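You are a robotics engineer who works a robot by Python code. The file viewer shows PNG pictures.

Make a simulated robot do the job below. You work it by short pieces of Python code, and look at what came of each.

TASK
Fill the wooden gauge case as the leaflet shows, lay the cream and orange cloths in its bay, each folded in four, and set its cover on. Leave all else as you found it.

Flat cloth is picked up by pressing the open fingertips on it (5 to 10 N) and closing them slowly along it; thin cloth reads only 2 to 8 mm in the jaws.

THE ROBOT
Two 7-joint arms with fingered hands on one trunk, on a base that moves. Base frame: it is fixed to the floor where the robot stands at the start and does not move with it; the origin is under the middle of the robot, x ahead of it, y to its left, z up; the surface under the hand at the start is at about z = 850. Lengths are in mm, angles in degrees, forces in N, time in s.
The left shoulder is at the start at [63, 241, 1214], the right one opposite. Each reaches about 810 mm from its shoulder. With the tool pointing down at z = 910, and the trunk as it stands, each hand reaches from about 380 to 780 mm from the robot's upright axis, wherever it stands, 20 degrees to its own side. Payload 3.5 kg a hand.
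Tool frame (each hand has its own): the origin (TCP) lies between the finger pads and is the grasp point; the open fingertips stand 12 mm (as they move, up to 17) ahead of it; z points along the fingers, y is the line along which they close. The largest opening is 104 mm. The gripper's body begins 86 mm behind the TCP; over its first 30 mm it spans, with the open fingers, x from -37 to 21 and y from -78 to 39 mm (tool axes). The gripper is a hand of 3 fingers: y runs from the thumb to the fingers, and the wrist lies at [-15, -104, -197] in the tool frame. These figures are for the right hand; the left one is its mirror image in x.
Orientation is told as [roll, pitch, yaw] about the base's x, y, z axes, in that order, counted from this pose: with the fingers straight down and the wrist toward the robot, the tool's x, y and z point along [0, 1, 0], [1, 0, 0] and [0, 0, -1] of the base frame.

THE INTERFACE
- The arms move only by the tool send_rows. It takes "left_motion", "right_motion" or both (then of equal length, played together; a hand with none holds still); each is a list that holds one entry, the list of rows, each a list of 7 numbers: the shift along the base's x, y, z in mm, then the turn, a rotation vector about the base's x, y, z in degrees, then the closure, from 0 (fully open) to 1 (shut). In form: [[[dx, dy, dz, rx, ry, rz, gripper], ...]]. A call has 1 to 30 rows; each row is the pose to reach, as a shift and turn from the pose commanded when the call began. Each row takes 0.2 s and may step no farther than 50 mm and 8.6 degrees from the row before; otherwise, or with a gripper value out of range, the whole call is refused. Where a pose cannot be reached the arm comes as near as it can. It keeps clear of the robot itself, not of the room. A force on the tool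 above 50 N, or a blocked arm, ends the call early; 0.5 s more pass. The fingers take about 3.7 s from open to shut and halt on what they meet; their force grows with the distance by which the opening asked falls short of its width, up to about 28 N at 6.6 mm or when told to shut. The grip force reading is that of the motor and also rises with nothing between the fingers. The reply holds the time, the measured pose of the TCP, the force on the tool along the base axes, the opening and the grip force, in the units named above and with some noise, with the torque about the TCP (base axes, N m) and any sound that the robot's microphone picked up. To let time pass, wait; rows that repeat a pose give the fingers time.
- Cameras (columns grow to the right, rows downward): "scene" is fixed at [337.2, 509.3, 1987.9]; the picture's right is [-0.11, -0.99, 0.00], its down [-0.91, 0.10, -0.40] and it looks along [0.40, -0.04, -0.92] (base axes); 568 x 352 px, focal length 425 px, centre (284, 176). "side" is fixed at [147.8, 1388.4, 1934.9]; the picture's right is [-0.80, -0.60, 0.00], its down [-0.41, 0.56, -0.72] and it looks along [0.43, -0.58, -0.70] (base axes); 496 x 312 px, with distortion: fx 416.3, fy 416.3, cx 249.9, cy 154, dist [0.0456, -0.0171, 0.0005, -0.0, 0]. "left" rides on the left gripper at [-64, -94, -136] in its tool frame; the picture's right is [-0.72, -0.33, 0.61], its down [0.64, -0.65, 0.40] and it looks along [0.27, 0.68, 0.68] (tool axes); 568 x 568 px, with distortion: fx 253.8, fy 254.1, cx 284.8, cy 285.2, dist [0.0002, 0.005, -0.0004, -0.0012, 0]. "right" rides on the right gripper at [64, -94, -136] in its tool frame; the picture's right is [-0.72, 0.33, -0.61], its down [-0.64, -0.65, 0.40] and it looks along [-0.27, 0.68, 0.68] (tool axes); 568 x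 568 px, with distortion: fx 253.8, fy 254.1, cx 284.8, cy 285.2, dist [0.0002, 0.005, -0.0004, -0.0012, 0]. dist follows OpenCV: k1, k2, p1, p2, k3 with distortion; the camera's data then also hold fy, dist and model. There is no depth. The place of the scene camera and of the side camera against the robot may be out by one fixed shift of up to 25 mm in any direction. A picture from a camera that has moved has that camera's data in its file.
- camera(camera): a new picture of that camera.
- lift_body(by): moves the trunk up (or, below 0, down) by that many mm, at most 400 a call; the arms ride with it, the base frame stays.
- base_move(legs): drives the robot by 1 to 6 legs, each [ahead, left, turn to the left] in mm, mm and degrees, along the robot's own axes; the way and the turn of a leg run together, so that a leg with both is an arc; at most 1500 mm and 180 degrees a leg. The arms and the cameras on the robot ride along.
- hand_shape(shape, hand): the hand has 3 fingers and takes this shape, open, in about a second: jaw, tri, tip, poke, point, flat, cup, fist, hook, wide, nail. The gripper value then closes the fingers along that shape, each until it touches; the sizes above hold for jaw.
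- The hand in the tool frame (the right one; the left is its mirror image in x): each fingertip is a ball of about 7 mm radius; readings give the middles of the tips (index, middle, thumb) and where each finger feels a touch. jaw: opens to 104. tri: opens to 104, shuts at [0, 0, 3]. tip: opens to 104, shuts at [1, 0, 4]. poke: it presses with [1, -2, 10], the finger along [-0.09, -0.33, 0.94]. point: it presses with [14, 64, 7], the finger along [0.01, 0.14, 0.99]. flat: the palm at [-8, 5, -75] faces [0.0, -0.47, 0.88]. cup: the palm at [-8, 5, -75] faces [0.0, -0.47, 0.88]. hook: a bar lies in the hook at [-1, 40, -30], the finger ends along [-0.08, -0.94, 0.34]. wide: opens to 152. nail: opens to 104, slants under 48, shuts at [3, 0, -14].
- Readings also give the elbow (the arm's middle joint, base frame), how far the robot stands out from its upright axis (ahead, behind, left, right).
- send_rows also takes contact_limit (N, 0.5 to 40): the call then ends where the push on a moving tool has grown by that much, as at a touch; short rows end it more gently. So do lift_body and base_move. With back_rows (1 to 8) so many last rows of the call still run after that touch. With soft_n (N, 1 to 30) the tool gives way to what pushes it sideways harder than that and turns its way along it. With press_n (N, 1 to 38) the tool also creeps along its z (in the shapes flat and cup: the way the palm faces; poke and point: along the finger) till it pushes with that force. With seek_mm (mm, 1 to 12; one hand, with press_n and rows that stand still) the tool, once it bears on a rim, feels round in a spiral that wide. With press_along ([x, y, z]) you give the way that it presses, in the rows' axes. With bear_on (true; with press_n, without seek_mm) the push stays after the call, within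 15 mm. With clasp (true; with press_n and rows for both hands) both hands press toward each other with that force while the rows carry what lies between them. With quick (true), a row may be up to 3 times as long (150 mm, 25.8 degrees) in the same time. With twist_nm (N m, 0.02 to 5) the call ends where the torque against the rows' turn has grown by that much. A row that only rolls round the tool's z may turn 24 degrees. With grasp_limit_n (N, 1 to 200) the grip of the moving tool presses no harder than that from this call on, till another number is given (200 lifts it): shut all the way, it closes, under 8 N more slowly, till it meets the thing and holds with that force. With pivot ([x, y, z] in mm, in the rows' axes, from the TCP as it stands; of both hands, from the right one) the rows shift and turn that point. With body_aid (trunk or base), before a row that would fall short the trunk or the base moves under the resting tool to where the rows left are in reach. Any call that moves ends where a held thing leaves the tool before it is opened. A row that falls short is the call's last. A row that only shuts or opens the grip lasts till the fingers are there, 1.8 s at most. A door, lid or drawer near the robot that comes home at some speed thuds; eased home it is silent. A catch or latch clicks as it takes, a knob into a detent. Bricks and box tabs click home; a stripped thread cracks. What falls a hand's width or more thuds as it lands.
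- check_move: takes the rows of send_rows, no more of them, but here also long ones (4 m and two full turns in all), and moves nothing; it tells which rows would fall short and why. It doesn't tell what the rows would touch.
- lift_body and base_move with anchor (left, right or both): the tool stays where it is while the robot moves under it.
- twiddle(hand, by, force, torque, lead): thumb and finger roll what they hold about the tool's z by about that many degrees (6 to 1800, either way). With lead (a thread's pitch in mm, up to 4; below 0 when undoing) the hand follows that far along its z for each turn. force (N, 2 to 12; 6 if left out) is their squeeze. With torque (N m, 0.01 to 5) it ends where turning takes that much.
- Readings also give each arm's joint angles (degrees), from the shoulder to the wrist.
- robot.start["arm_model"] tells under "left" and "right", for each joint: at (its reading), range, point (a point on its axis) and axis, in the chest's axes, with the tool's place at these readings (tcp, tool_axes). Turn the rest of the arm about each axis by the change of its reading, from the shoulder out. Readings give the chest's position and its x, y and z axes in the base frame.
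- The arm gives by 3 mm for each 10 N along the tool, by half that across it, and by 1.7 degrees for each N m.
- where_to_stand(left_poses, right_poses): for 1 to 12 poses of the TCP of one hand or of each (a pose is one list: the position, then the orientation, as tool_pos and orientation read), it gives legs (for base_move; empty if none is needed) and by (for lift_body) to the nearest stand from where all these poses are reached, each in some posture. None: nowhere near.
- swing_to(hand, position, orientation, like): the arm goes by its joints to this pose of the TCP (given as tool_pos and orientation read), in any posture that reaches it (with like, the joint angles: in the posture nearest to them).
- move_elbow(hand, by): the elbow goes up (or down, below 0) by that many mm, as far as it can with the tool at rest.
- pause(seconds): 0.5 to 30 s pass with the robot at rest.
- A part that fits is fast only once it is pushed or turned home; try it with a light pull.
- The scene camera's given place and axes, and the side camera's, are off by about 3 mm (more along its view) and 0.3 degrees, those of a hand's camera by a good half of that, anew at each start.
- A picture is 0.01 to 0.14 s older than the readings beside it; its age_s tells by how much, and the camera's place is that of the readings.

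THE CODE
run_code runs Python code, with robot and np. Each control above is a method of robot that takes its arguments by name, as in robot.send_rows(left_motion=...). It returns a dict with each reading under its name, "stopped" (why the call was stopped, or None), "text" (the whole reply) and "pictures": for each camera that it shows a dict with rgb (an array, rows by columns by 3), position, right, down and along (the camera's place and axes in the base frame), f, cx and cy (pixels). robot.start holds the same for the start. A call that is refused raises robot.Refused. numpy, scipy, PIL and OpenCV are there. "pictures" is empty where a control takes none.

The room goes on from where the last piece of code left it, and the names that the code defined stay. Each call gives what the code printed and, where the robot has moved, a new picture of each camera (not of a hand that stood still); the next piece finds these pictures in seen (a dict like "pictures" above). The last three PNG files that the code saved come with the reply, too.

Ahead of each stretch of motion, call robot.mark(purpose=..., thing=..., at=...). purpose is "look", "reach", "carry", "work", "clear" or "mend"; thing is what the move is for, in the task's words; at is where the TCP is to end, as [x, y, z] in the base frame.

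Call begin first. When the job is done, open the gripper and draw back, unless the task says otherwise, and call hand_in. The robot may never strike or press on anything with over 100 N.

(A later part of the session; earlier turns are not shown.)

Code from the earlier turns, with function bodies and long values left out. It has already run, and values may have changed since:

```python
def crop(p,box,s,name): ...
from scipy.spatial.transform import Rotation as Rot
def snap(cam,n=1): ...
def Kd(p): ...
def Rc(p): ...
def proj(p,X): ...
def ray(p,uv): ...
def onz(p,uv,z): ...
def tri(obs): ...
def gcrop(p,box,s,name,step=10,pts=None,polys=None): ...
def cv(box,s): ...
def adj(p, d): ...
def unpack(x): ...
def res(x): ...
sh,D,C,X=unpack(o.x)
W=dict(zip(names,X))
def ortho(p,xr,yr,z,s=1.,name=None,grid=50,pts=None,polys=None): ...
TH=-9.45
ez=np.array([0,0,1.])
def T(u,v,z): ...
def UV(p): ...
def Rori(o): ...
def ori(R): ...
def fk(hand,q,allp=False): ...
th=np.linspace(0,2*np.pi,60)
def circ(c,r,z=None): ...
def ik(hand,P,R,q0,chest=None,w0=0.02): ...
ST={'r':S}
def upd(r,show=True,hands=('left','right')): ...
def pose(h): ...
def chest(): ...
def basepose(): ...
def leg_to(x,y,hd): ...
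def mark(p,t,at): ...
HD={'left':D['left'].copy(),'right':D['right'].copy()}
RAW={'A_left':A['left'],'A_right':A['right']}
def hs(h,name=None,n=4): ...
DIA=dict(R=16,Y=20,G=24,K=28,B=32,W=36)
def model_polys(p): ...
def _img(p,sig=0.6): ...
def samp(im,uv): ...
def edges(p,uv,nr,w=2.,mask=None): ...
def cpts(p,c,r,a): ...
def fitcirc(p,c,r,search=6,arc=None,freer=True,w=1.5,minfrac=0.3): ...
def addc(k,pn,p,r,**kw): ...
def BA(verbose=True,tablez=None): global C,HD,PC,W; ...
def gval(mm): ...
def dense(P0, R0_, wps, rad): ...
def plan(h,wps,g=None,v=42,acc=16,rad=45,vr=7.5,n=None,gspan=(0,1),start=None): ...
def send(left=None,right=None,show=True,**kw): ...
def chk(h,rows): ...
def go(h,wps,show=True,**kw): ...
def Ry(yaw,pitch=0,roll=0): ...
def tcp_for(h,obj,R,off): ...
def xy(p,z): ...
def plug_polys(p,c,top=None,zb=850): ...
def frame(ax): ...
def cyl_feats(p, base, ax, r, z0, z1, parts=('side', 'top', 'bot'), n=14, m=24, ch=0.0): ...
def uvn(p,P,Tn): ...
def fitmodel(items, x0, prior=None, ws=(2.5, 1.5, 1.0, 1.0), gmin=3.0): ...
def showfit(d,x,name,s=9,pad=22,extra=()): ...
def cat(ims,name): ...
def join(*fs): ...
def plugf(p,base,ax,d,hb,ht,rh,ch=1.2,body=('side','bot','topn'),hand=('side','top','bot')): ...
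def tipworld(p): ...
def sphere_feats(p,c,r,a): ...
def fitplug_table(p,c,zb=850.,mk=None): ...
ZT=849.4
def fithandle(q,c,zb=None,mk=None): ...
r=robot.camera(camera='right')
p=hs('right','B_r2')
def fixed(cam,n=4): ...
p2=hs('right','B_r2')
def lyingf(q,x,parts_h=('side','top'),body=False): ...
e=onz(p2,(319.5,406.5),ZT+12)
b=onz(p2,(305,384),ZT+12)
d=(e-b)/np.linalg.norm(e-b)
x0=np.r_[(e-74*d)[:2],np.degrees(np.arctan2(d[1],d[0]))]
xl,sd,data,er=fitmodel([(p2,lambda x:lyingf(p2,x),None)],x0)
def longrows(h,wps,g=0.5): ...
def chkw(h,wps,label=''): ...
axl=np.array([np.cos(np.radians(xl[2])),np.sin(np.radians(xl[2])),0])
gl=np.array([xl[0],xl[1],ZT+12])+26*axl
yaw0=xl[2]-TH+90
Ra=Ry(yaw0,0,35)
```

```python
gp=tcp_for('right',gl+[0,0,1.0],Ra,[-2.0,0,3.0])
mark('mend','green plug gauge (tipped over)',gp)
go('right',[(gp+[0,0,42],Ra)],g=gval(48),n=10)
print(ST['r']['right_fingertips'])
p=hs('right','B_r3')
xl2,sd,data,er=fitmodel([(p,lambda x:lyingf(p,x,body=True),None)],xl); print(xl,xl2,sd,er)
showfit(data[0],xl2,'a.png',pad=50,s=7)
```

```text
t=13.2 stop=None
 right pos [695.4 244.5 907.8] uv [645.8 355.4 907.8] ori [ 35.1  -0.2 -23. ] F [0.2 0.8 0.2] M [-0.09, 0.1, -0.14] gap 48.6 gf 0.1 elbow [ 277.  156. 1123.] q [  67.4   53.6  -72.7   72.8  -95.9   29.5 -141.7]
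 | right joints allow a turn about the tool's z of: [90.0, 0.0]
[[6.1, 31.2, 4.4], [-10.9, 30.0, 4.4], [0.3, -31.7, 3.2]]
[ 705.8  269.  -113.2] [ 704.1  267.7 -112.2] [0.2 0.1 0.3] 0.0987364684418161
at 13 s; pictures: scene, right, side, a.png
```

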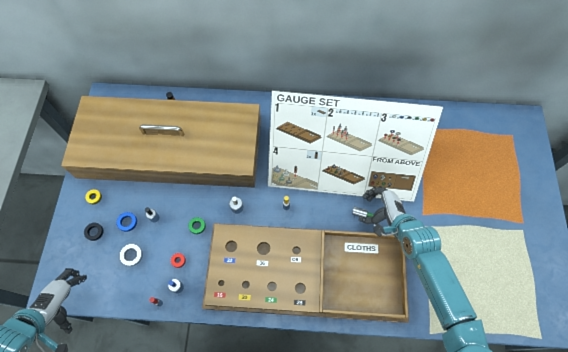

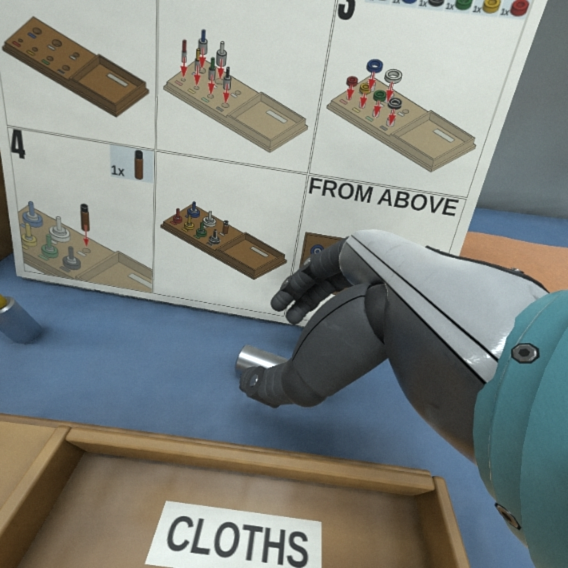

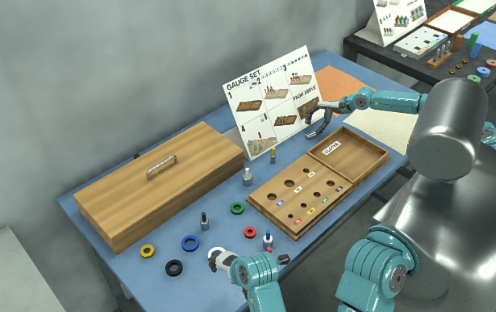

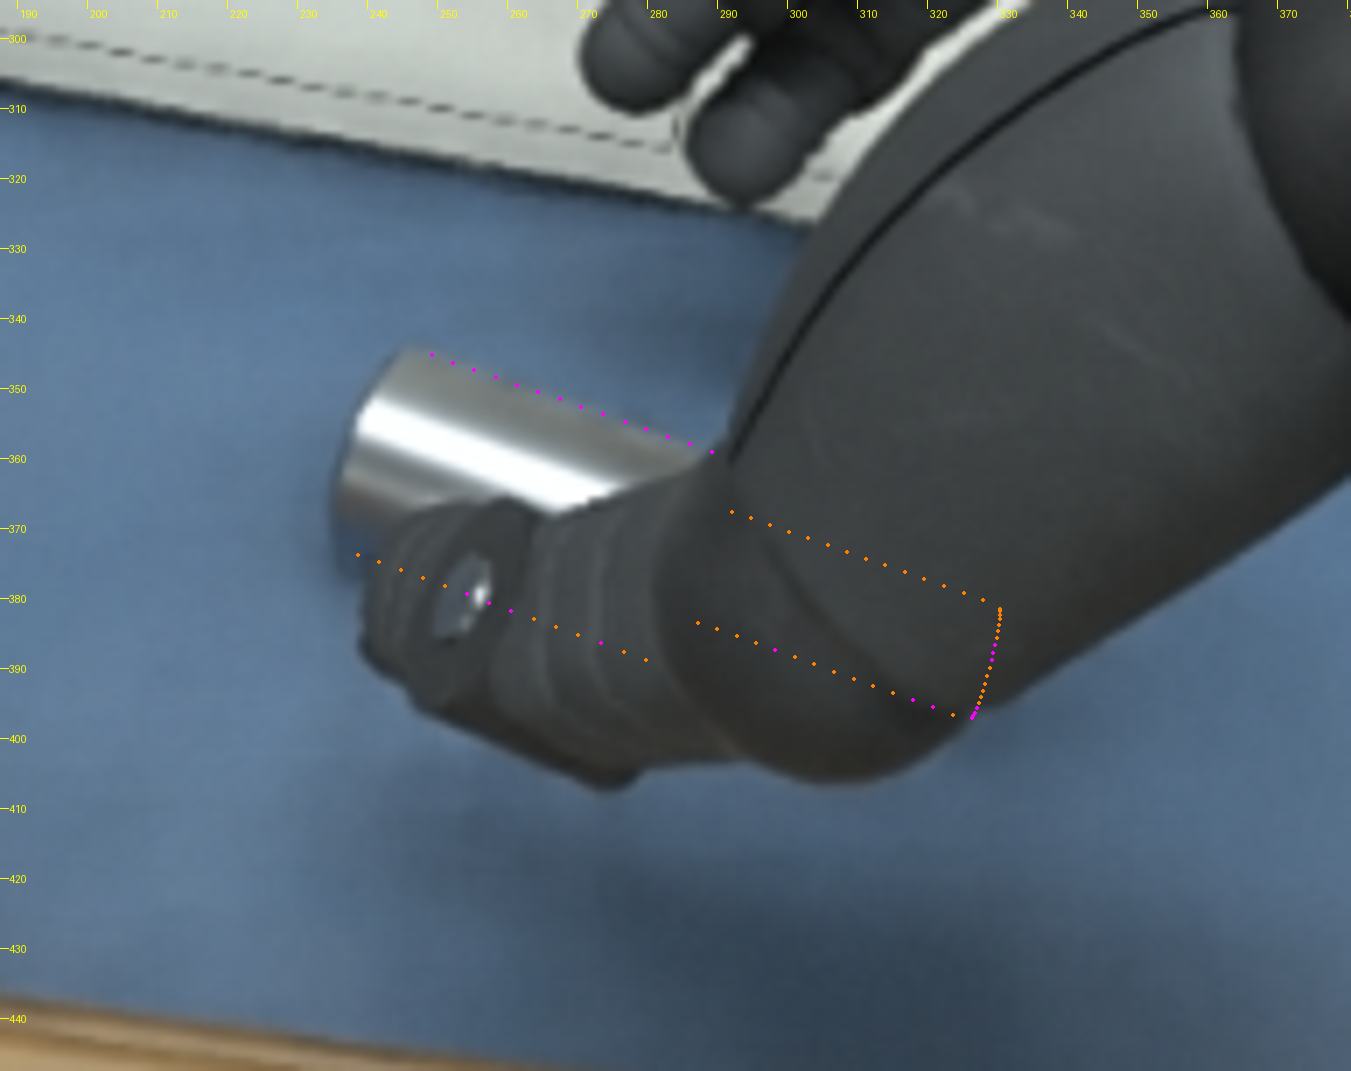

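```python
xm=(xl+xl2)/2
axl=np.array([np.cos(np.radians(xm[2])),np.sin(np.radians(xm[2])),0]); gl=np.array([xm[0],xm[1],ZT+12])+26*axl
Ra=Ry(xm[2]-TH+90,0,35)
gp=xy(tcp_for('right',gl,Ra,[-2.0,0,3.0]),866.3)
go('right',[(gp,Ra)],g=gval(42),acc=8,contact_limit=4)
print(ST['r']['right_fingertips'])
send(right=[[0,0,0,0,0,0,1.0]]*2,grasp_limit_n=7)
print(ST['r']['right_fingertips'])
p=hs('right'); gcrop(p,(190,270,370,410),7,'a.png',10)
```

```text
t=15.5 stop=None
 right pos [695.5 244.8 867.7] uv [645.9 355.7 867.7] ori [ 35.1  -0.3 -23. ] F [0.2 0.8 1.8] M [-0.12, 0.06, -0.13] gap 42.2 gf 0.1 elbow [ 283.  167. 1104.] q [  63.4   50.3  -72.2   67.2  -92.6   25.6 -148. ]
 | right_touch: [-, [-14.8, 26.2, 10.7], -] ; right joints allow a turn about the tool's z of: [0.0, 0.0]
[[5.6, 27.9, 3.7], [-11.1, 28.2, 3.1], [-0.4, -28.7, 3.5]]
t=17.1 stop=None
 right pos [695.6 244.7 867.7] uv [646.  355.6 867.7] ori [ 35.   -0.2 -23. ] F [0.7 0.5 2.9] M [-0.09, 0.1, -0.09] gap 17.3 gf 7.3 elbow [ 283.  167. 1104.] q [  63.4   50.3  -72.2   67.1  -92.5   25.7 -148.1]
 | left_mean force: [0.06, -0.03, 0.53] ; right_mean force: [0.7, 0.59, 2.96] ; right_touch: [[6.3, 9.7, 4.6], [-11.8, 12.2, 6.3], [-0.9, -11.9, 5.2]] ; right joints allow a turn about the tool's z of: [0.0, 0.0]
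[[6.9, 15.0, 3.5], [-11.4, 16.4, 3.5], [0.4, -17.6, 2.8]]
at 17 s; pictures: scene, right, side, a.png
```

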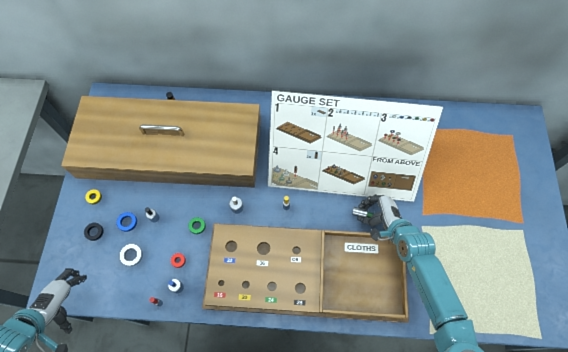

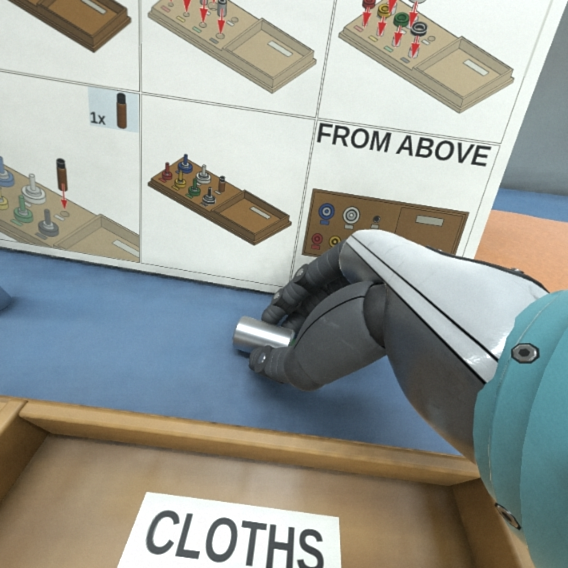

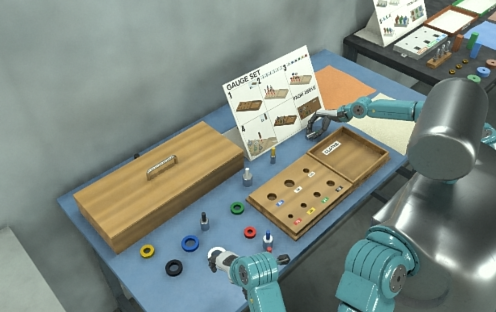

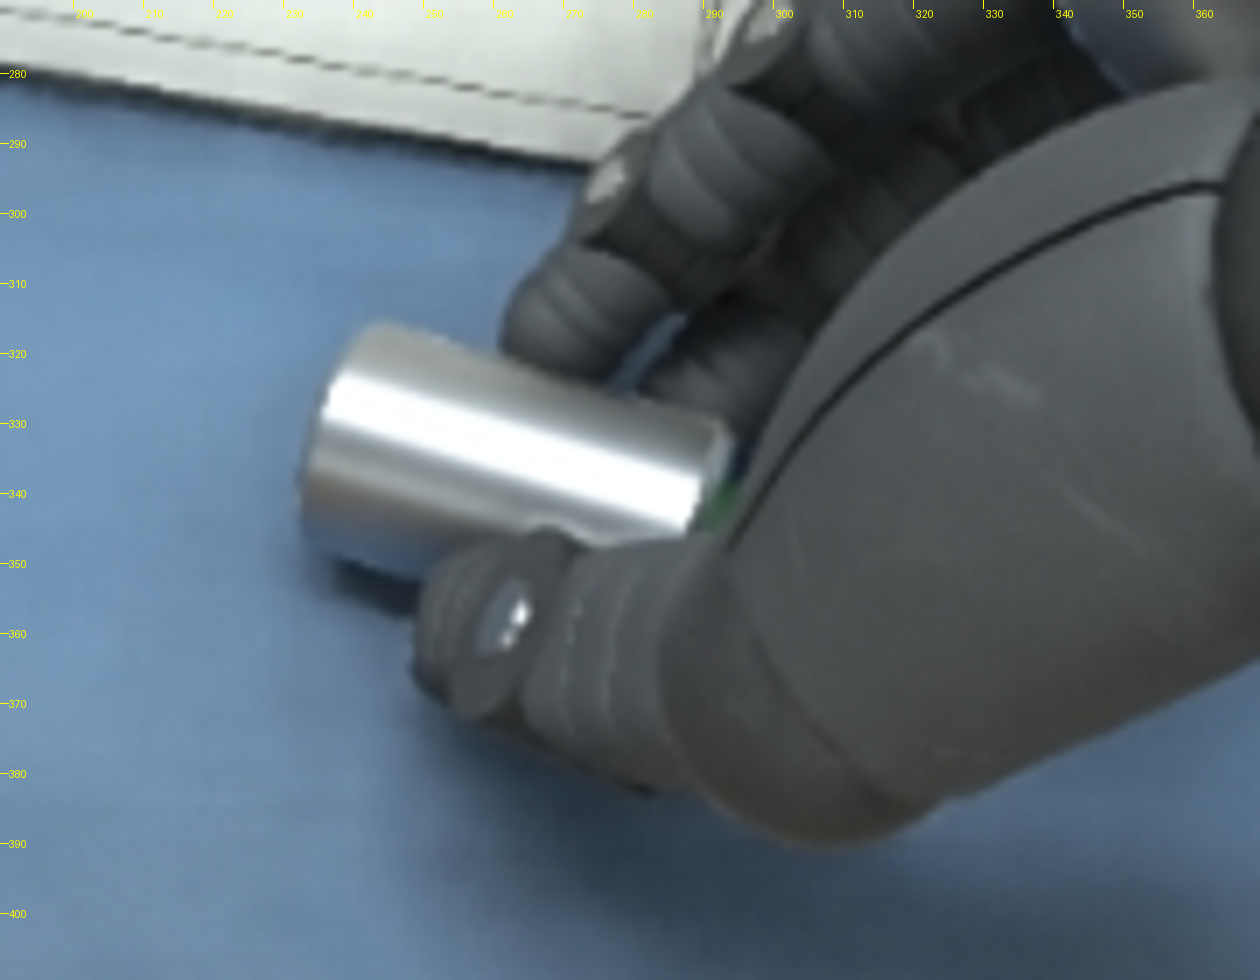

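```python
ZT=850.0
P,R=pose('right')
mark('mend','green plug gauge (tipped over)',xy(W['hG'],935))
send(right=[[0,0,0,0,0,0,1.0]],grasp_limit_n=11,show=False)
go('right',[(P+[0,0,35],None),(P+T(-15,15,70),None)],acc=8)
print(ST['r']['right_fingertips'])
p=hs('right','B_r4'); gcrop(p,(190,270,370,410),7,'a.png',10)
```

```text
t=19.5 stop=None
 right pos [683.2 261.7 936. ] uv [631.  370.3 936. ] ori [ 35.   -0.2 -23. ] F [-0.1  0.6 -1.8] M [-0.06, 0.02, -0.14] gap 15.6 gf 10.9 elbow [ 265.  146. 1135.] q [  69.1   57.3  -72.8   82.3 -104.2   32.5 -130.1]
 | right_touch: [[4.7, 10.2, 5.9], [-10.7, 12.1, 1.7], [-0.3, -11.9, 5.5]] ; right joints allow a turn about the tool's z of: [100.0, -10.0]
[[6.2, 13.8, 4.4], [-11.6, 17.8, 2.9], [0.4, -17.6, 2.8]]
at 19 s; pictures: scene, right, side, a.png
```

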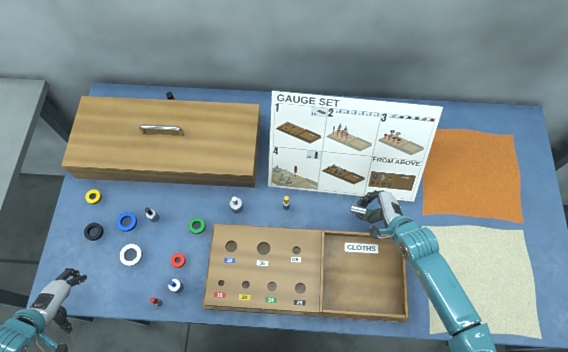

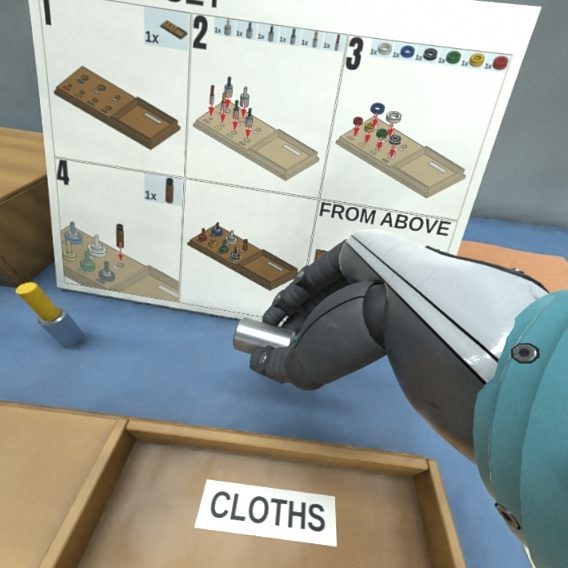

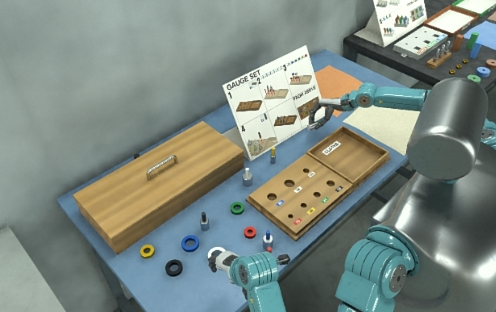

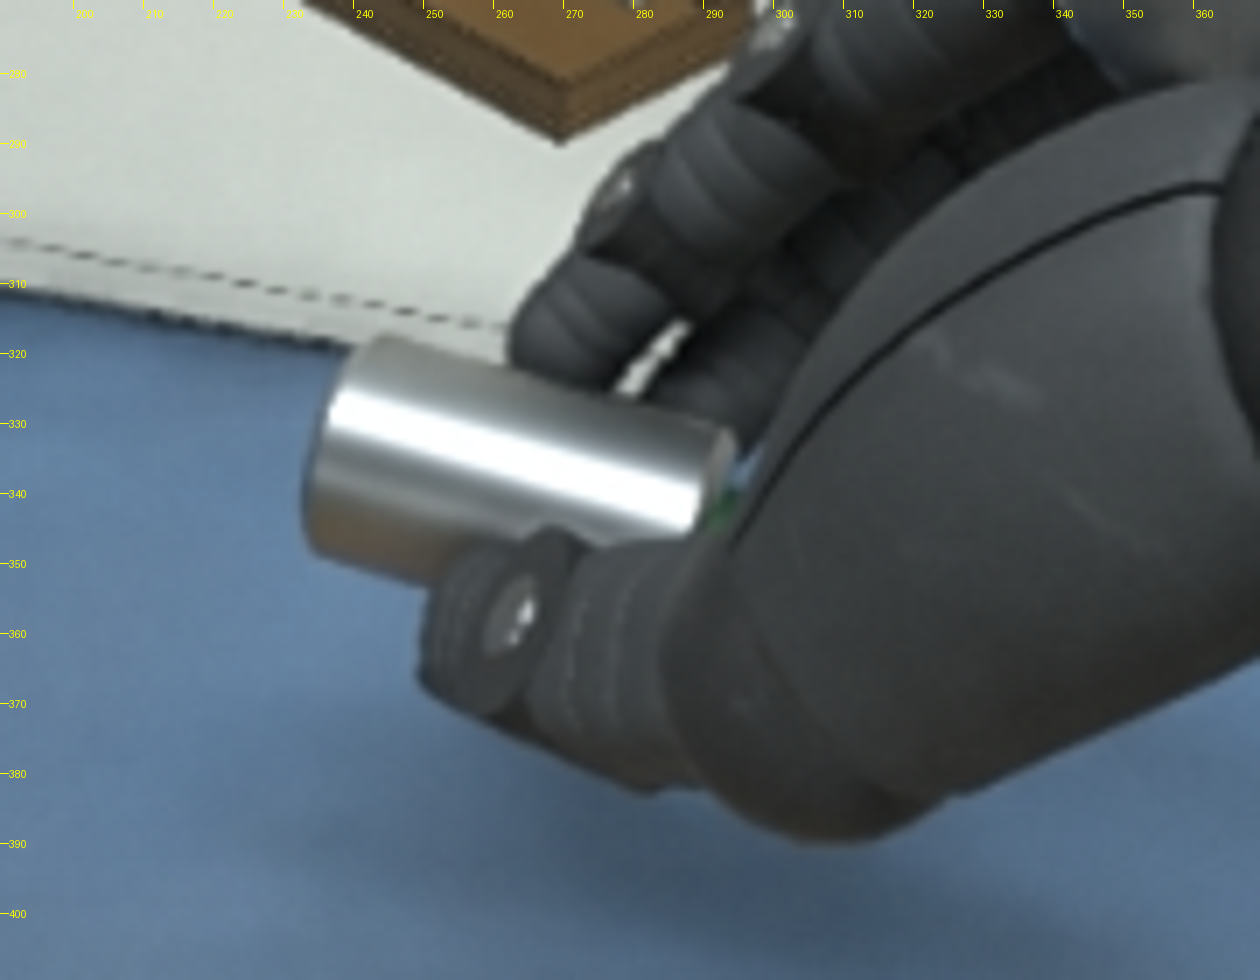

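```python
a_t=Ra.T@axl; b_t=Ra.T@(gl-26*axl+[0,0,0.6]-np.array([695.6,244.7,867.7])); print(a_t,b_t)
Rb=Ry(15,0,-55)
tgt=tcp_for('right',xy(W['hG'],895),Rb,b_t)
rows=plan('right',[(xy(T(520,480,0),975),Ry(0,0,-10)),(tgt+[0,0,35],Rb),(tgt,Rb)],vr=7,rad=40)
chk('right',rows)
send(right=rows)
print(ST['r']['right_fingertips'])
p=hs('right','B_r5'); pl_=hs('left','B_l2')
P,R=pose('right'); base=P+R@b_t; ax=R@a_t; print(base,ax)
def plug_outline(q,base,ax,d):
    e1,e2,ax=frame(ax); L=[]
    for z,r in [(0,d/2),(39.7,d/2),(74,6.35)]:
        L.append(proj(q,base+z*ax+r*(np.outer(np.cos(th),e1)+np.outer(np.sin(th),e2))))
    return L
gcrop(p,(170,270,370,420),6.5,'a.png',10,polys=plug_outline(p,base,ax,24)+[proj(p,circ(W['hG'],12.2))])
```

```text
[-0.8 -0.  -0.6] [17.5 -0.5 19.2]
check right 17 every row is in reach
right fingertips at the last pose, as now bent (base frame): [[531.0, 522.0, 914.0], [535.0, 513.0, 928.0], [501.0, 516.0, 919.0]]
t=23.4 stop=None
 right pos [517.9 520.6 920.9] uv [425.4 598.6 920.9] ori [-54.9   0.1   5.7] F [ 0.4  0.5 -0.8] M [0.04, 0.09, 0.0] gap 15.6 gf 10.7 elbow [ 438.  425. 1190.] q [  95.    -7.7 -121.8  104.3 -132.   114.9  -97.8]
 | right_touch: [[5.3, 10.3, 6.6], [-10.9, 11.7, 1.6], [0.1, -12.0, 4.7]] ; right joints allow a turn about the tool's z of: [20.0, -70.0]
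[[5.9, 14.7, 5.7], [-11.6, 17.8, 2.9], [1.0, -16.9, 3.0]]
[517.9 514.9 895.5] [ 0. -0.  1.]
at 23 s; pictures: scene, right, side, a.png
```

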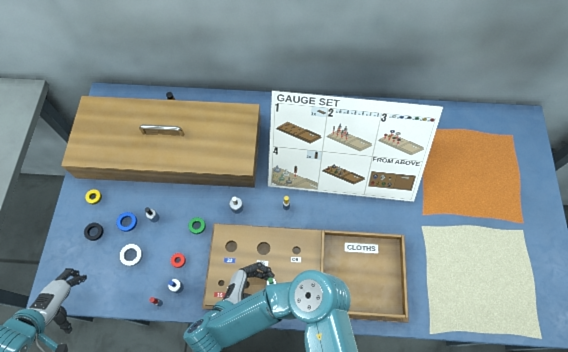

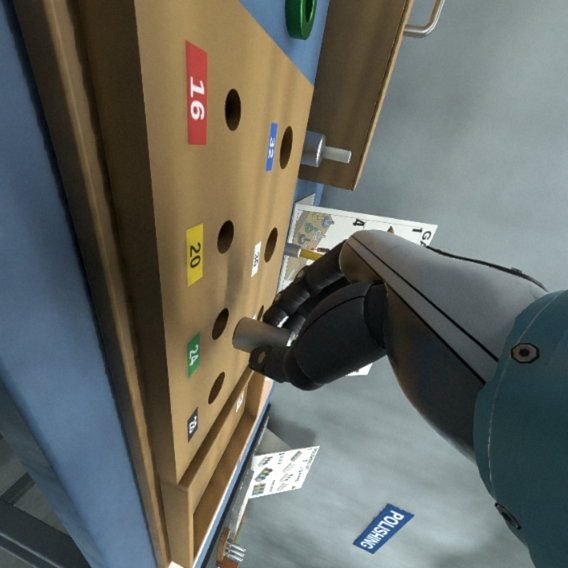

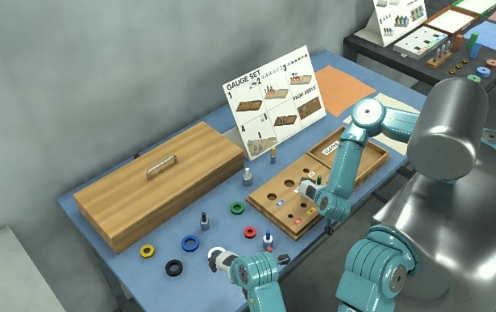

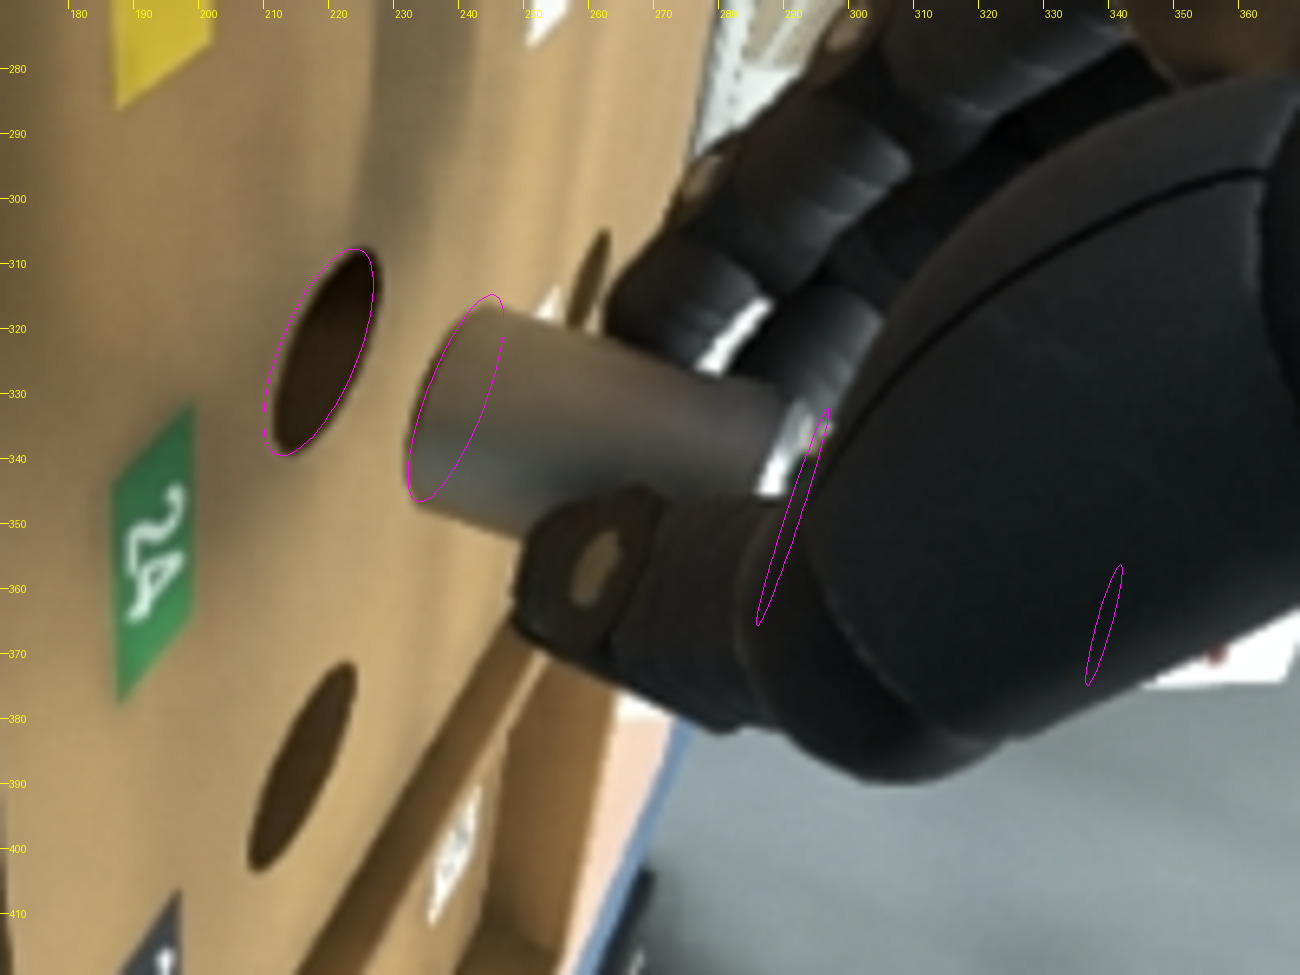

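```python
for c in 'RYGKBW':
    addc('h'+c,'B_r5',p,DIA[c]/2+.1,search=3)
BA(False); print({c:W['h'+c] for c in 'RYGKBWO'})
q=PC['B_r5']
def touches(h):
    t=ST['r'].get(h+'_touch'); return t
print(repr(ST['r'].get('right_touch')))
def axv(a,b): v=np.array([np.tan(np.radians(a)),np.tan(np.radians(b)),1.]); return v/np.linalg.norm(v)
q=adj(RAW['B_r5'],HD['right'])
tc=np.array([[5.0,10.25,6.2],[-10.8,11.9,1.65],[-0.1,-11.95,5.1]]); tcw=P+tc@R.T
def mk5(p,uv): return ~((uv[:,0]>247)&(uv[:,1]>343))&~((uv[:,0]>286))
def fun(x): return cyl_feats(q,x[:3],axv(x[3],x[4]),12,0,39.7,('side','bot'),n=24,ch=1.2)
def prior(x):
    ax=axv(x[3],x[4]); d=tcw-x[:3]; rr=np.linalg.norm(d-np.outer(d@ax,ax),axis=1)
    return np.r_[(rr-11.7)/0.5,(x[:3]-base)/2,x[3:]/3]
x,sd,data,e=fitmodel([(q,fun,mk5)],np.r_[base,0,0],prior); print(np.round(x,2).tolist(),np.round(sd,2).tolist(),e,prior(x))
hc=fitcirc(q,W['hG'],12.1,search=2); print(hc)
showfit(data[0],x,'a.png',s=10,pad=15,extra=[proj(q,circ(hc[0],hc[1]))])
```

```text
hR B_r5 [542.5 644.5 878.5] d=16.73 e=0.09 1.00
hY B_r5 [531.4 580.5 878.5] d=20.60 e=0.11 1.00
hG B_r5 [519.7 512.7 878.5] d=24.42 e=0.12 1.00
hK B_r5 [507.2 440.3 878.5] d=28.18 e=0.10 1.00
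hB B_r5 [637.8 613.1 878.5] d=32.32 e=0.09 1.00
hW B_r5 [622.7 526.2 878.5] d=35.79 e=0.10 1.00
[ 1.5 -6.8 11.8] 47.38916649109511 stands {'A': [-0.74, -0.21, 0.03], 'B': [0.0, 0.0, -0.0]}
scene [1.16, 0.72, 1.48, 0.2, 0.08, 0.14]
side [-0.99, -0.69, -3.23, -0.1, 0.14, 0.06]
left [0.45, 1.25, 1.61, -0.01, -0.07, 0.02]
right [0.96, -2.03, -2.59, -0.07, -0.15, -0.12]
{'R': array([539.9, 645.4, 879.1]), 'Y': array([529.2, 582.3, 879. ]), 'G': array([517.8, 515.4, 879. ]), 'K': array([505.7, 443.4, 879. ]), 'B': array([633.9, 614.4, 879.1]), 'W': array([619.5, 528.6, 879. ]), 'O': array([604.9, 441.9, 879. ])}
[[5.3, 10.3, 6.6], [-10.9, 11.7, 1.6], [0.1, -12.0, 4.7]]
[519.33, 511.89, 893.75, -2.57, 6.22] [0.39, 0.54, 0.24, 0.8, 0.96] 0.12261841271840089 [-0.9  2.2  0.2  0.7 -1.5 -0.9 -0.9  2.1]
(array([517.9, 515.4, 879. ]), np.float64(12.03935211915719), np.float64(0.10786754241332405), np.float64(1.0))
at 23 s; pictures: a.png
```

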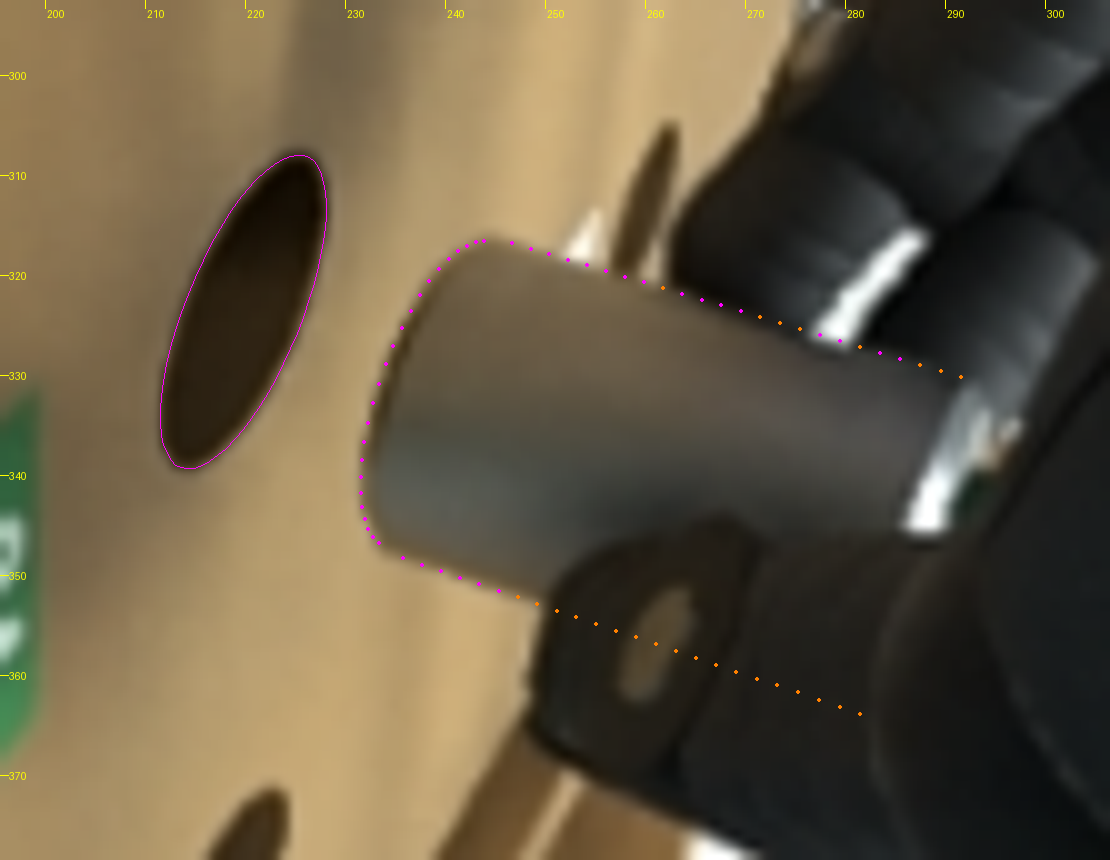

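```python
xg=x.copy()
fs=fixed('scene',6); fd=fixed('side',6)
ims=[]
for f_ in (fs,fd):
    c=proj(f_,xg[:3]+[0,0,50])[0].astype(int)
    ims.append(gcrop(f_,(c[0]-20,c[1]-20,c[0]+20,c[1]+20),16,None,5,polys=plug_outline(f_,xg[:3],axv(*xg[3:]),24)[1:],pts=proj(f_,[xg[:3]+74*ez])))
cat(ims,'a.png')
ql=adj(RAW['B_l2'],HD['left']); print(proj(ql,xg[:3]))
```

```text
[[1015.4 -286.9]]
at 23 s; pictures: a.png
```

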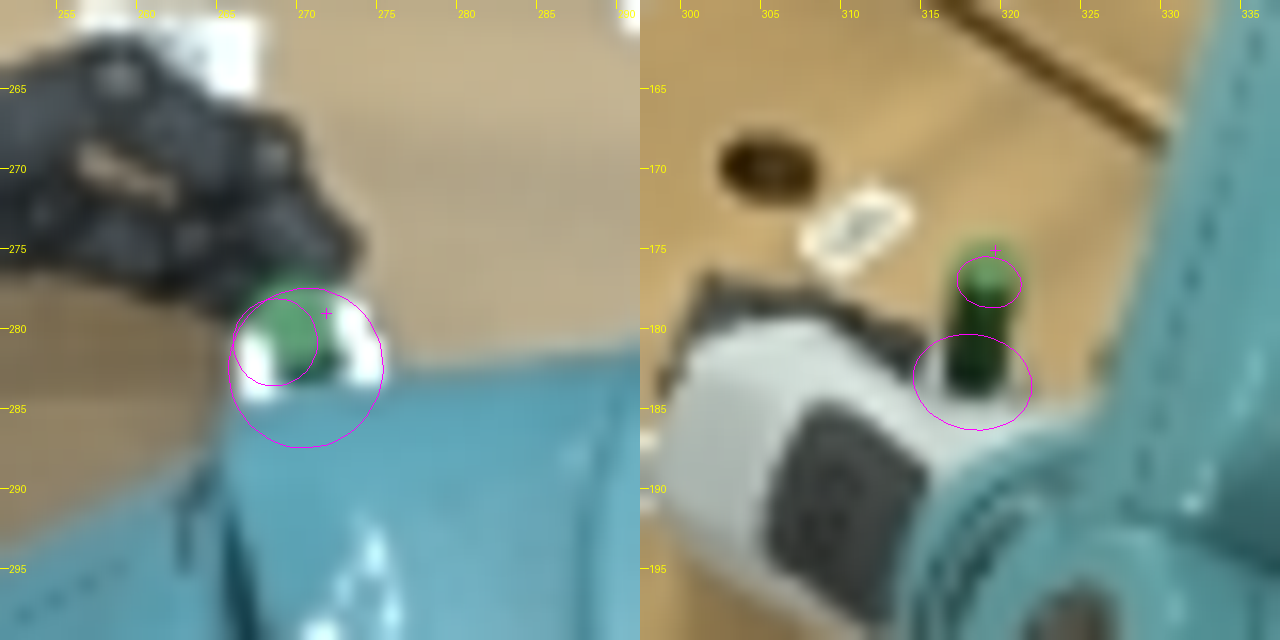

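```python
c1=proj(fs,xg[:3]+[0,0,50])[0].astype(int)-20; c2=proj(fd,xg[:3]+[0,0,50])[0].astype(int)-20
u1=cv(c1,16)(294,307); u2=cv(c2,16)(988-640,267)
top,e_=tri([(fs,u1),(fd,u2)]); print(top,e_)
def prior2(x):
    tp=x[:3]+74*axv(x[3],x[4])
    return np.r_[prior(x),(proj(fs,tp)[0]-u1)/0.12,(proj(fd,tp)[0]-u2)/0.2]
x,sd,data,e=fitmodel([(q,fun,mk5)],np.r_[base,0,0],prior2); print(np.round(x,2).tolist(),np.round(sd,2).tolist(),e,prior2(x))
```

```text
[519.7 516.4 967.2] [array([0.2, 0.5]), array([-0.4, -0.2])]
[519.5, 511.68, 893.25, -1.0, 4.12] [0.48, 0.64, 0.17, 0.6, 0.58] 0.15894241182751478 [-1.2 -0.2  2.1  0.8 -1.6 -1.1 -0.3  1.4 -0.3  9.8 -0.4  0.8]
at 23 s; pictures: none, as the robot has not moved
```

```python
P,R=pose('right'); foot=np.array([518.7,513.4,894.2])
dR=Rot.from_rotvec(np.radians([2.5,0,0])).as_matrix(); R2=dR@R
ft=R.T@(foot-P)
mark('carry','green plug gauge',tcp_for('right',xy(W['hG'],869),R2,ft))
go('right',[(tcp_for('right',xy(W['hG'],884),R2,ft),R2)],acc=5)
p=hs('right'); 
def foot_now(h,ft): P,R=pose(h); return P+R@ft
print(foot_now('right',ft))
gcrop(p,(200,295,300,375),12,'a.png',10,polys=[proj(p,circ(W['hG'],12.1)),proj(p,circ(foot_now('right',ft),11.6))])
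```

```text
t=24.6 stop=None
 right pos [516.4 521.2 910.6] uv [423.8 598.9 910.6] ori [-52.4  -0.4   5.6] F [ 0.2  0.5 -0.5] M [0.06, 0.1, -0.01] gap 16.0 gf 11.2 elbow [ 437.   415.1 1177. ] q [  92.4   -5.8 -120.6  104.9 -135.4  115.   -97.4]
 | right_touch: [[5.5, 9.6, 5.3], [-11.1, 11.9, 2.2], [-1.0, -11.8, 4.8]] ; right joints allow a turn about the tool's z of: [30.0, -70.0]
[517.3 515.2 883.6]
at 25 s; pictures: scene, right, side, a.png
```

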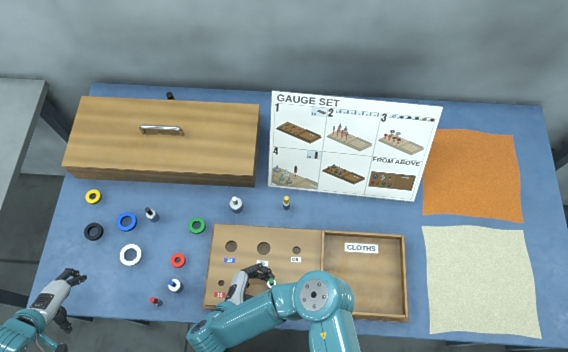

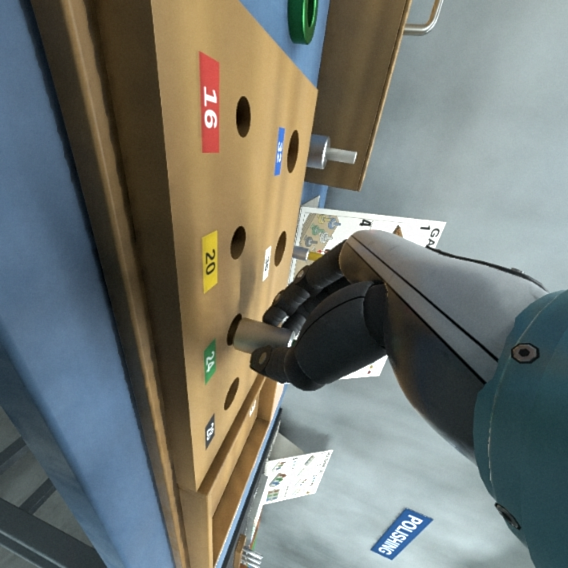

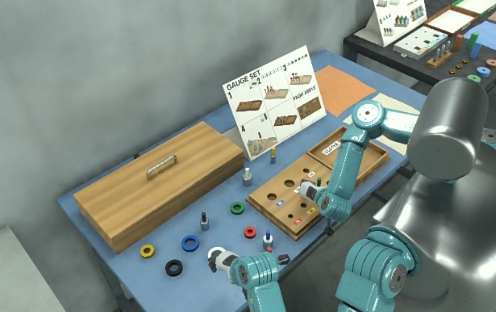

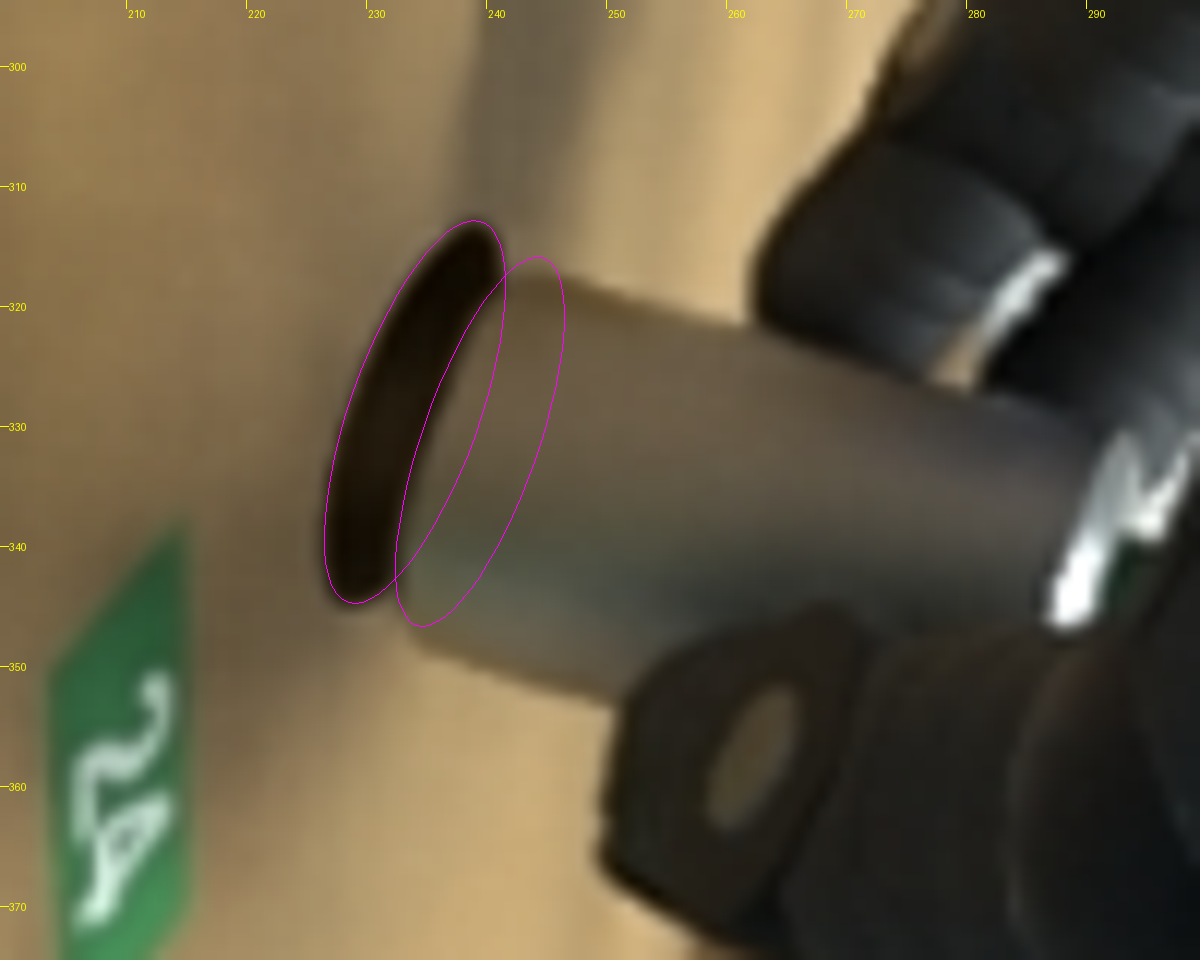

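```python
d=np.array([1.0,0.6,0])
rows=[[d[0],d[1],-2.5,0,0,0,1.]]+[[d[0],d[1],-2.5-2*k,0,0,0,1.] for k in range(1,7)]
send(right=rows,contact_limit=3.5)
p=hs('right'); print(foot_now('right',ft))
gcrop(p,(200,295,300,375),12,'a.png',10,polys=[proj(p,circ(W['hG'],12.1))])
```

```text
t=26.5 stop=None
 right pos [518.2 521.7 896.6] uv [425.5 599.7 896.6] ori [-52.4  -0.4   5.6] F [0.2 0.2 0. ] M [0.15, 0.13, 0.04] gap 16.0 gf 11.4 elbow [ 435.  414. 1161.] q [  89.4   -5.5 -120.5  102.9 -138.6  115.2  -98.8]
 | right_touch: [[4.7, 10.0, 5.7], [-11.3, 11.9, 1.8], [-1.0, -12.2, 4.9]] ; right joints allow a turn about the tool's z of: [30.0, -70.0]
[519.1 515.7 869.6]
at 27 s; pictures: scene, right, side, a.png
```

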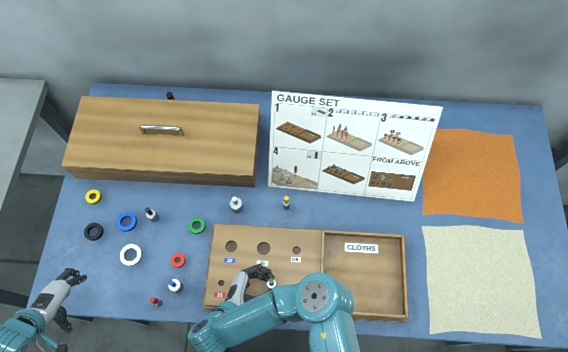

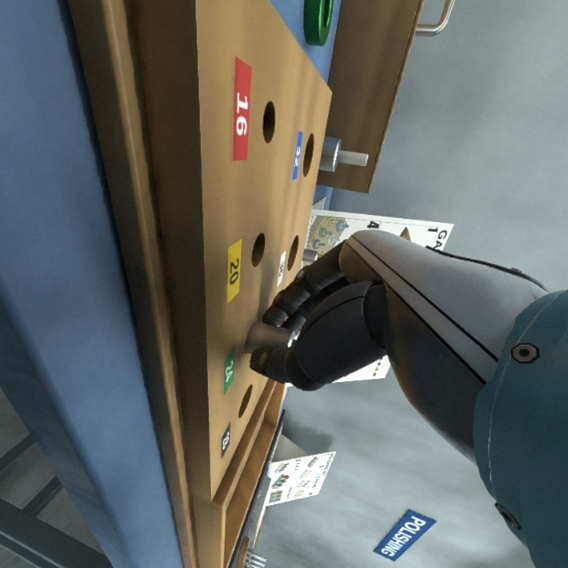

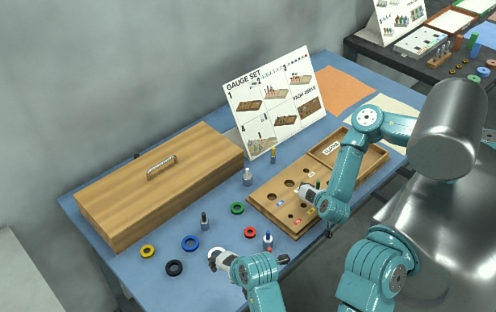

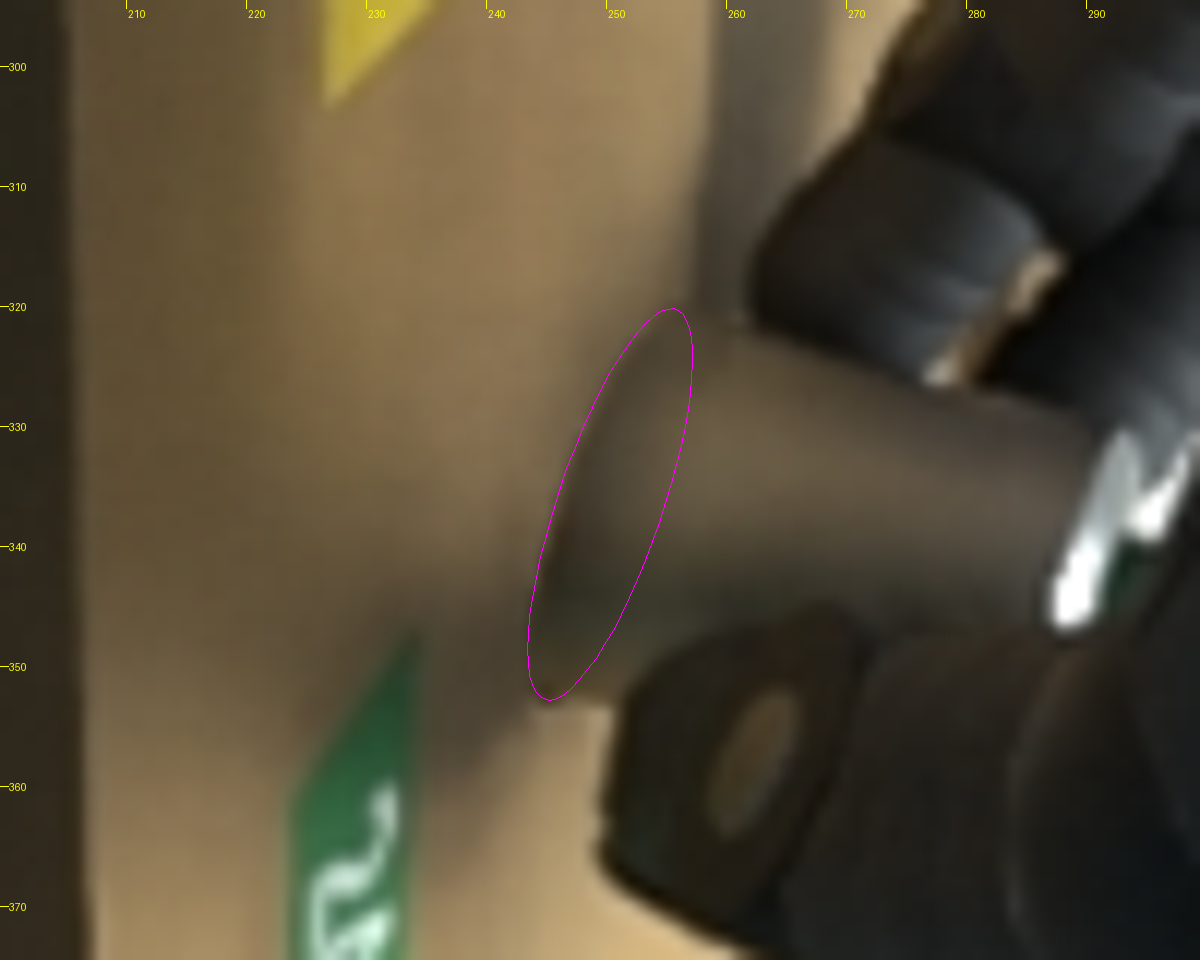

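```python
send(right=[[0,0,-1.5,0,0,0,1.],[0,0,-3,0,0,0,1.]],contact_limit=3.5)
mark('clear','green plug gauge',pose('right')[0]+[0,0,75])
send(right=[[0,0,0,0,0,0,gval(46)]],grasp_limit_n=11)
p=hs('right')
gcrop(p,(200,290,340,390),9,'a.png',10,polys=[proj(p,circ(W['hG'],12.1))]+plug_outline(p,xy(W['hG'],860),ez,24)[1:])
```

```text
t=28.0 stop=stopped in row 2 (right hand): the force on the tool changed by as much as was asked; the commanded pose now lies on the row's line, as far along as the tool got
 right pos [517.7 521.8 894.9] uv [425.  599.7 894.9] ori [-52.4  -0.4   5.6] F [0.2 0.1 1.8] M [0.04, 0.05, 0.02] gap 16.0 gf 11.0 elbow [ 435.  415. 1160.] q [  89.2   -5.6 -120.8  102.7 -138.7  115.1  -98.6]
 | right_touch: [[4.6, 11.0, 7.4], [-11.5, 11.8, 2.4], [-1.0, -12.3, 5.2]] ; right joints allow a turn about the tool's z of: [30.0, -70.0] ; stopped in row 2 (right hand): the force on the tool changed by as much as was asked; the commanded pose now lies on the row's line, as far along as the tool got
t=29.3 stop=None
 right pos [517.7 521.9 894.7] uv [425.  599.8 894.7] ori [-52.4  -0.3   5.6] F [0.2 0.6 1.2] M [0.06, 0.11, 0.0] gap 45.9 gf 0.1 elbow [ 435.  415. 1160.] q [  89.2   -5.6 -120.8  102.7 -138.6  115.1  -98.6]
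 | left_mean force: [-0.55, 0.31, 0.32] ; right_mean force: [-0.11, 0.27, 1.78] ; right joints allow a turn about the tool's z of: [30.0, -70.0]
at 29 s; pictures: scene, right, side, a.png
```

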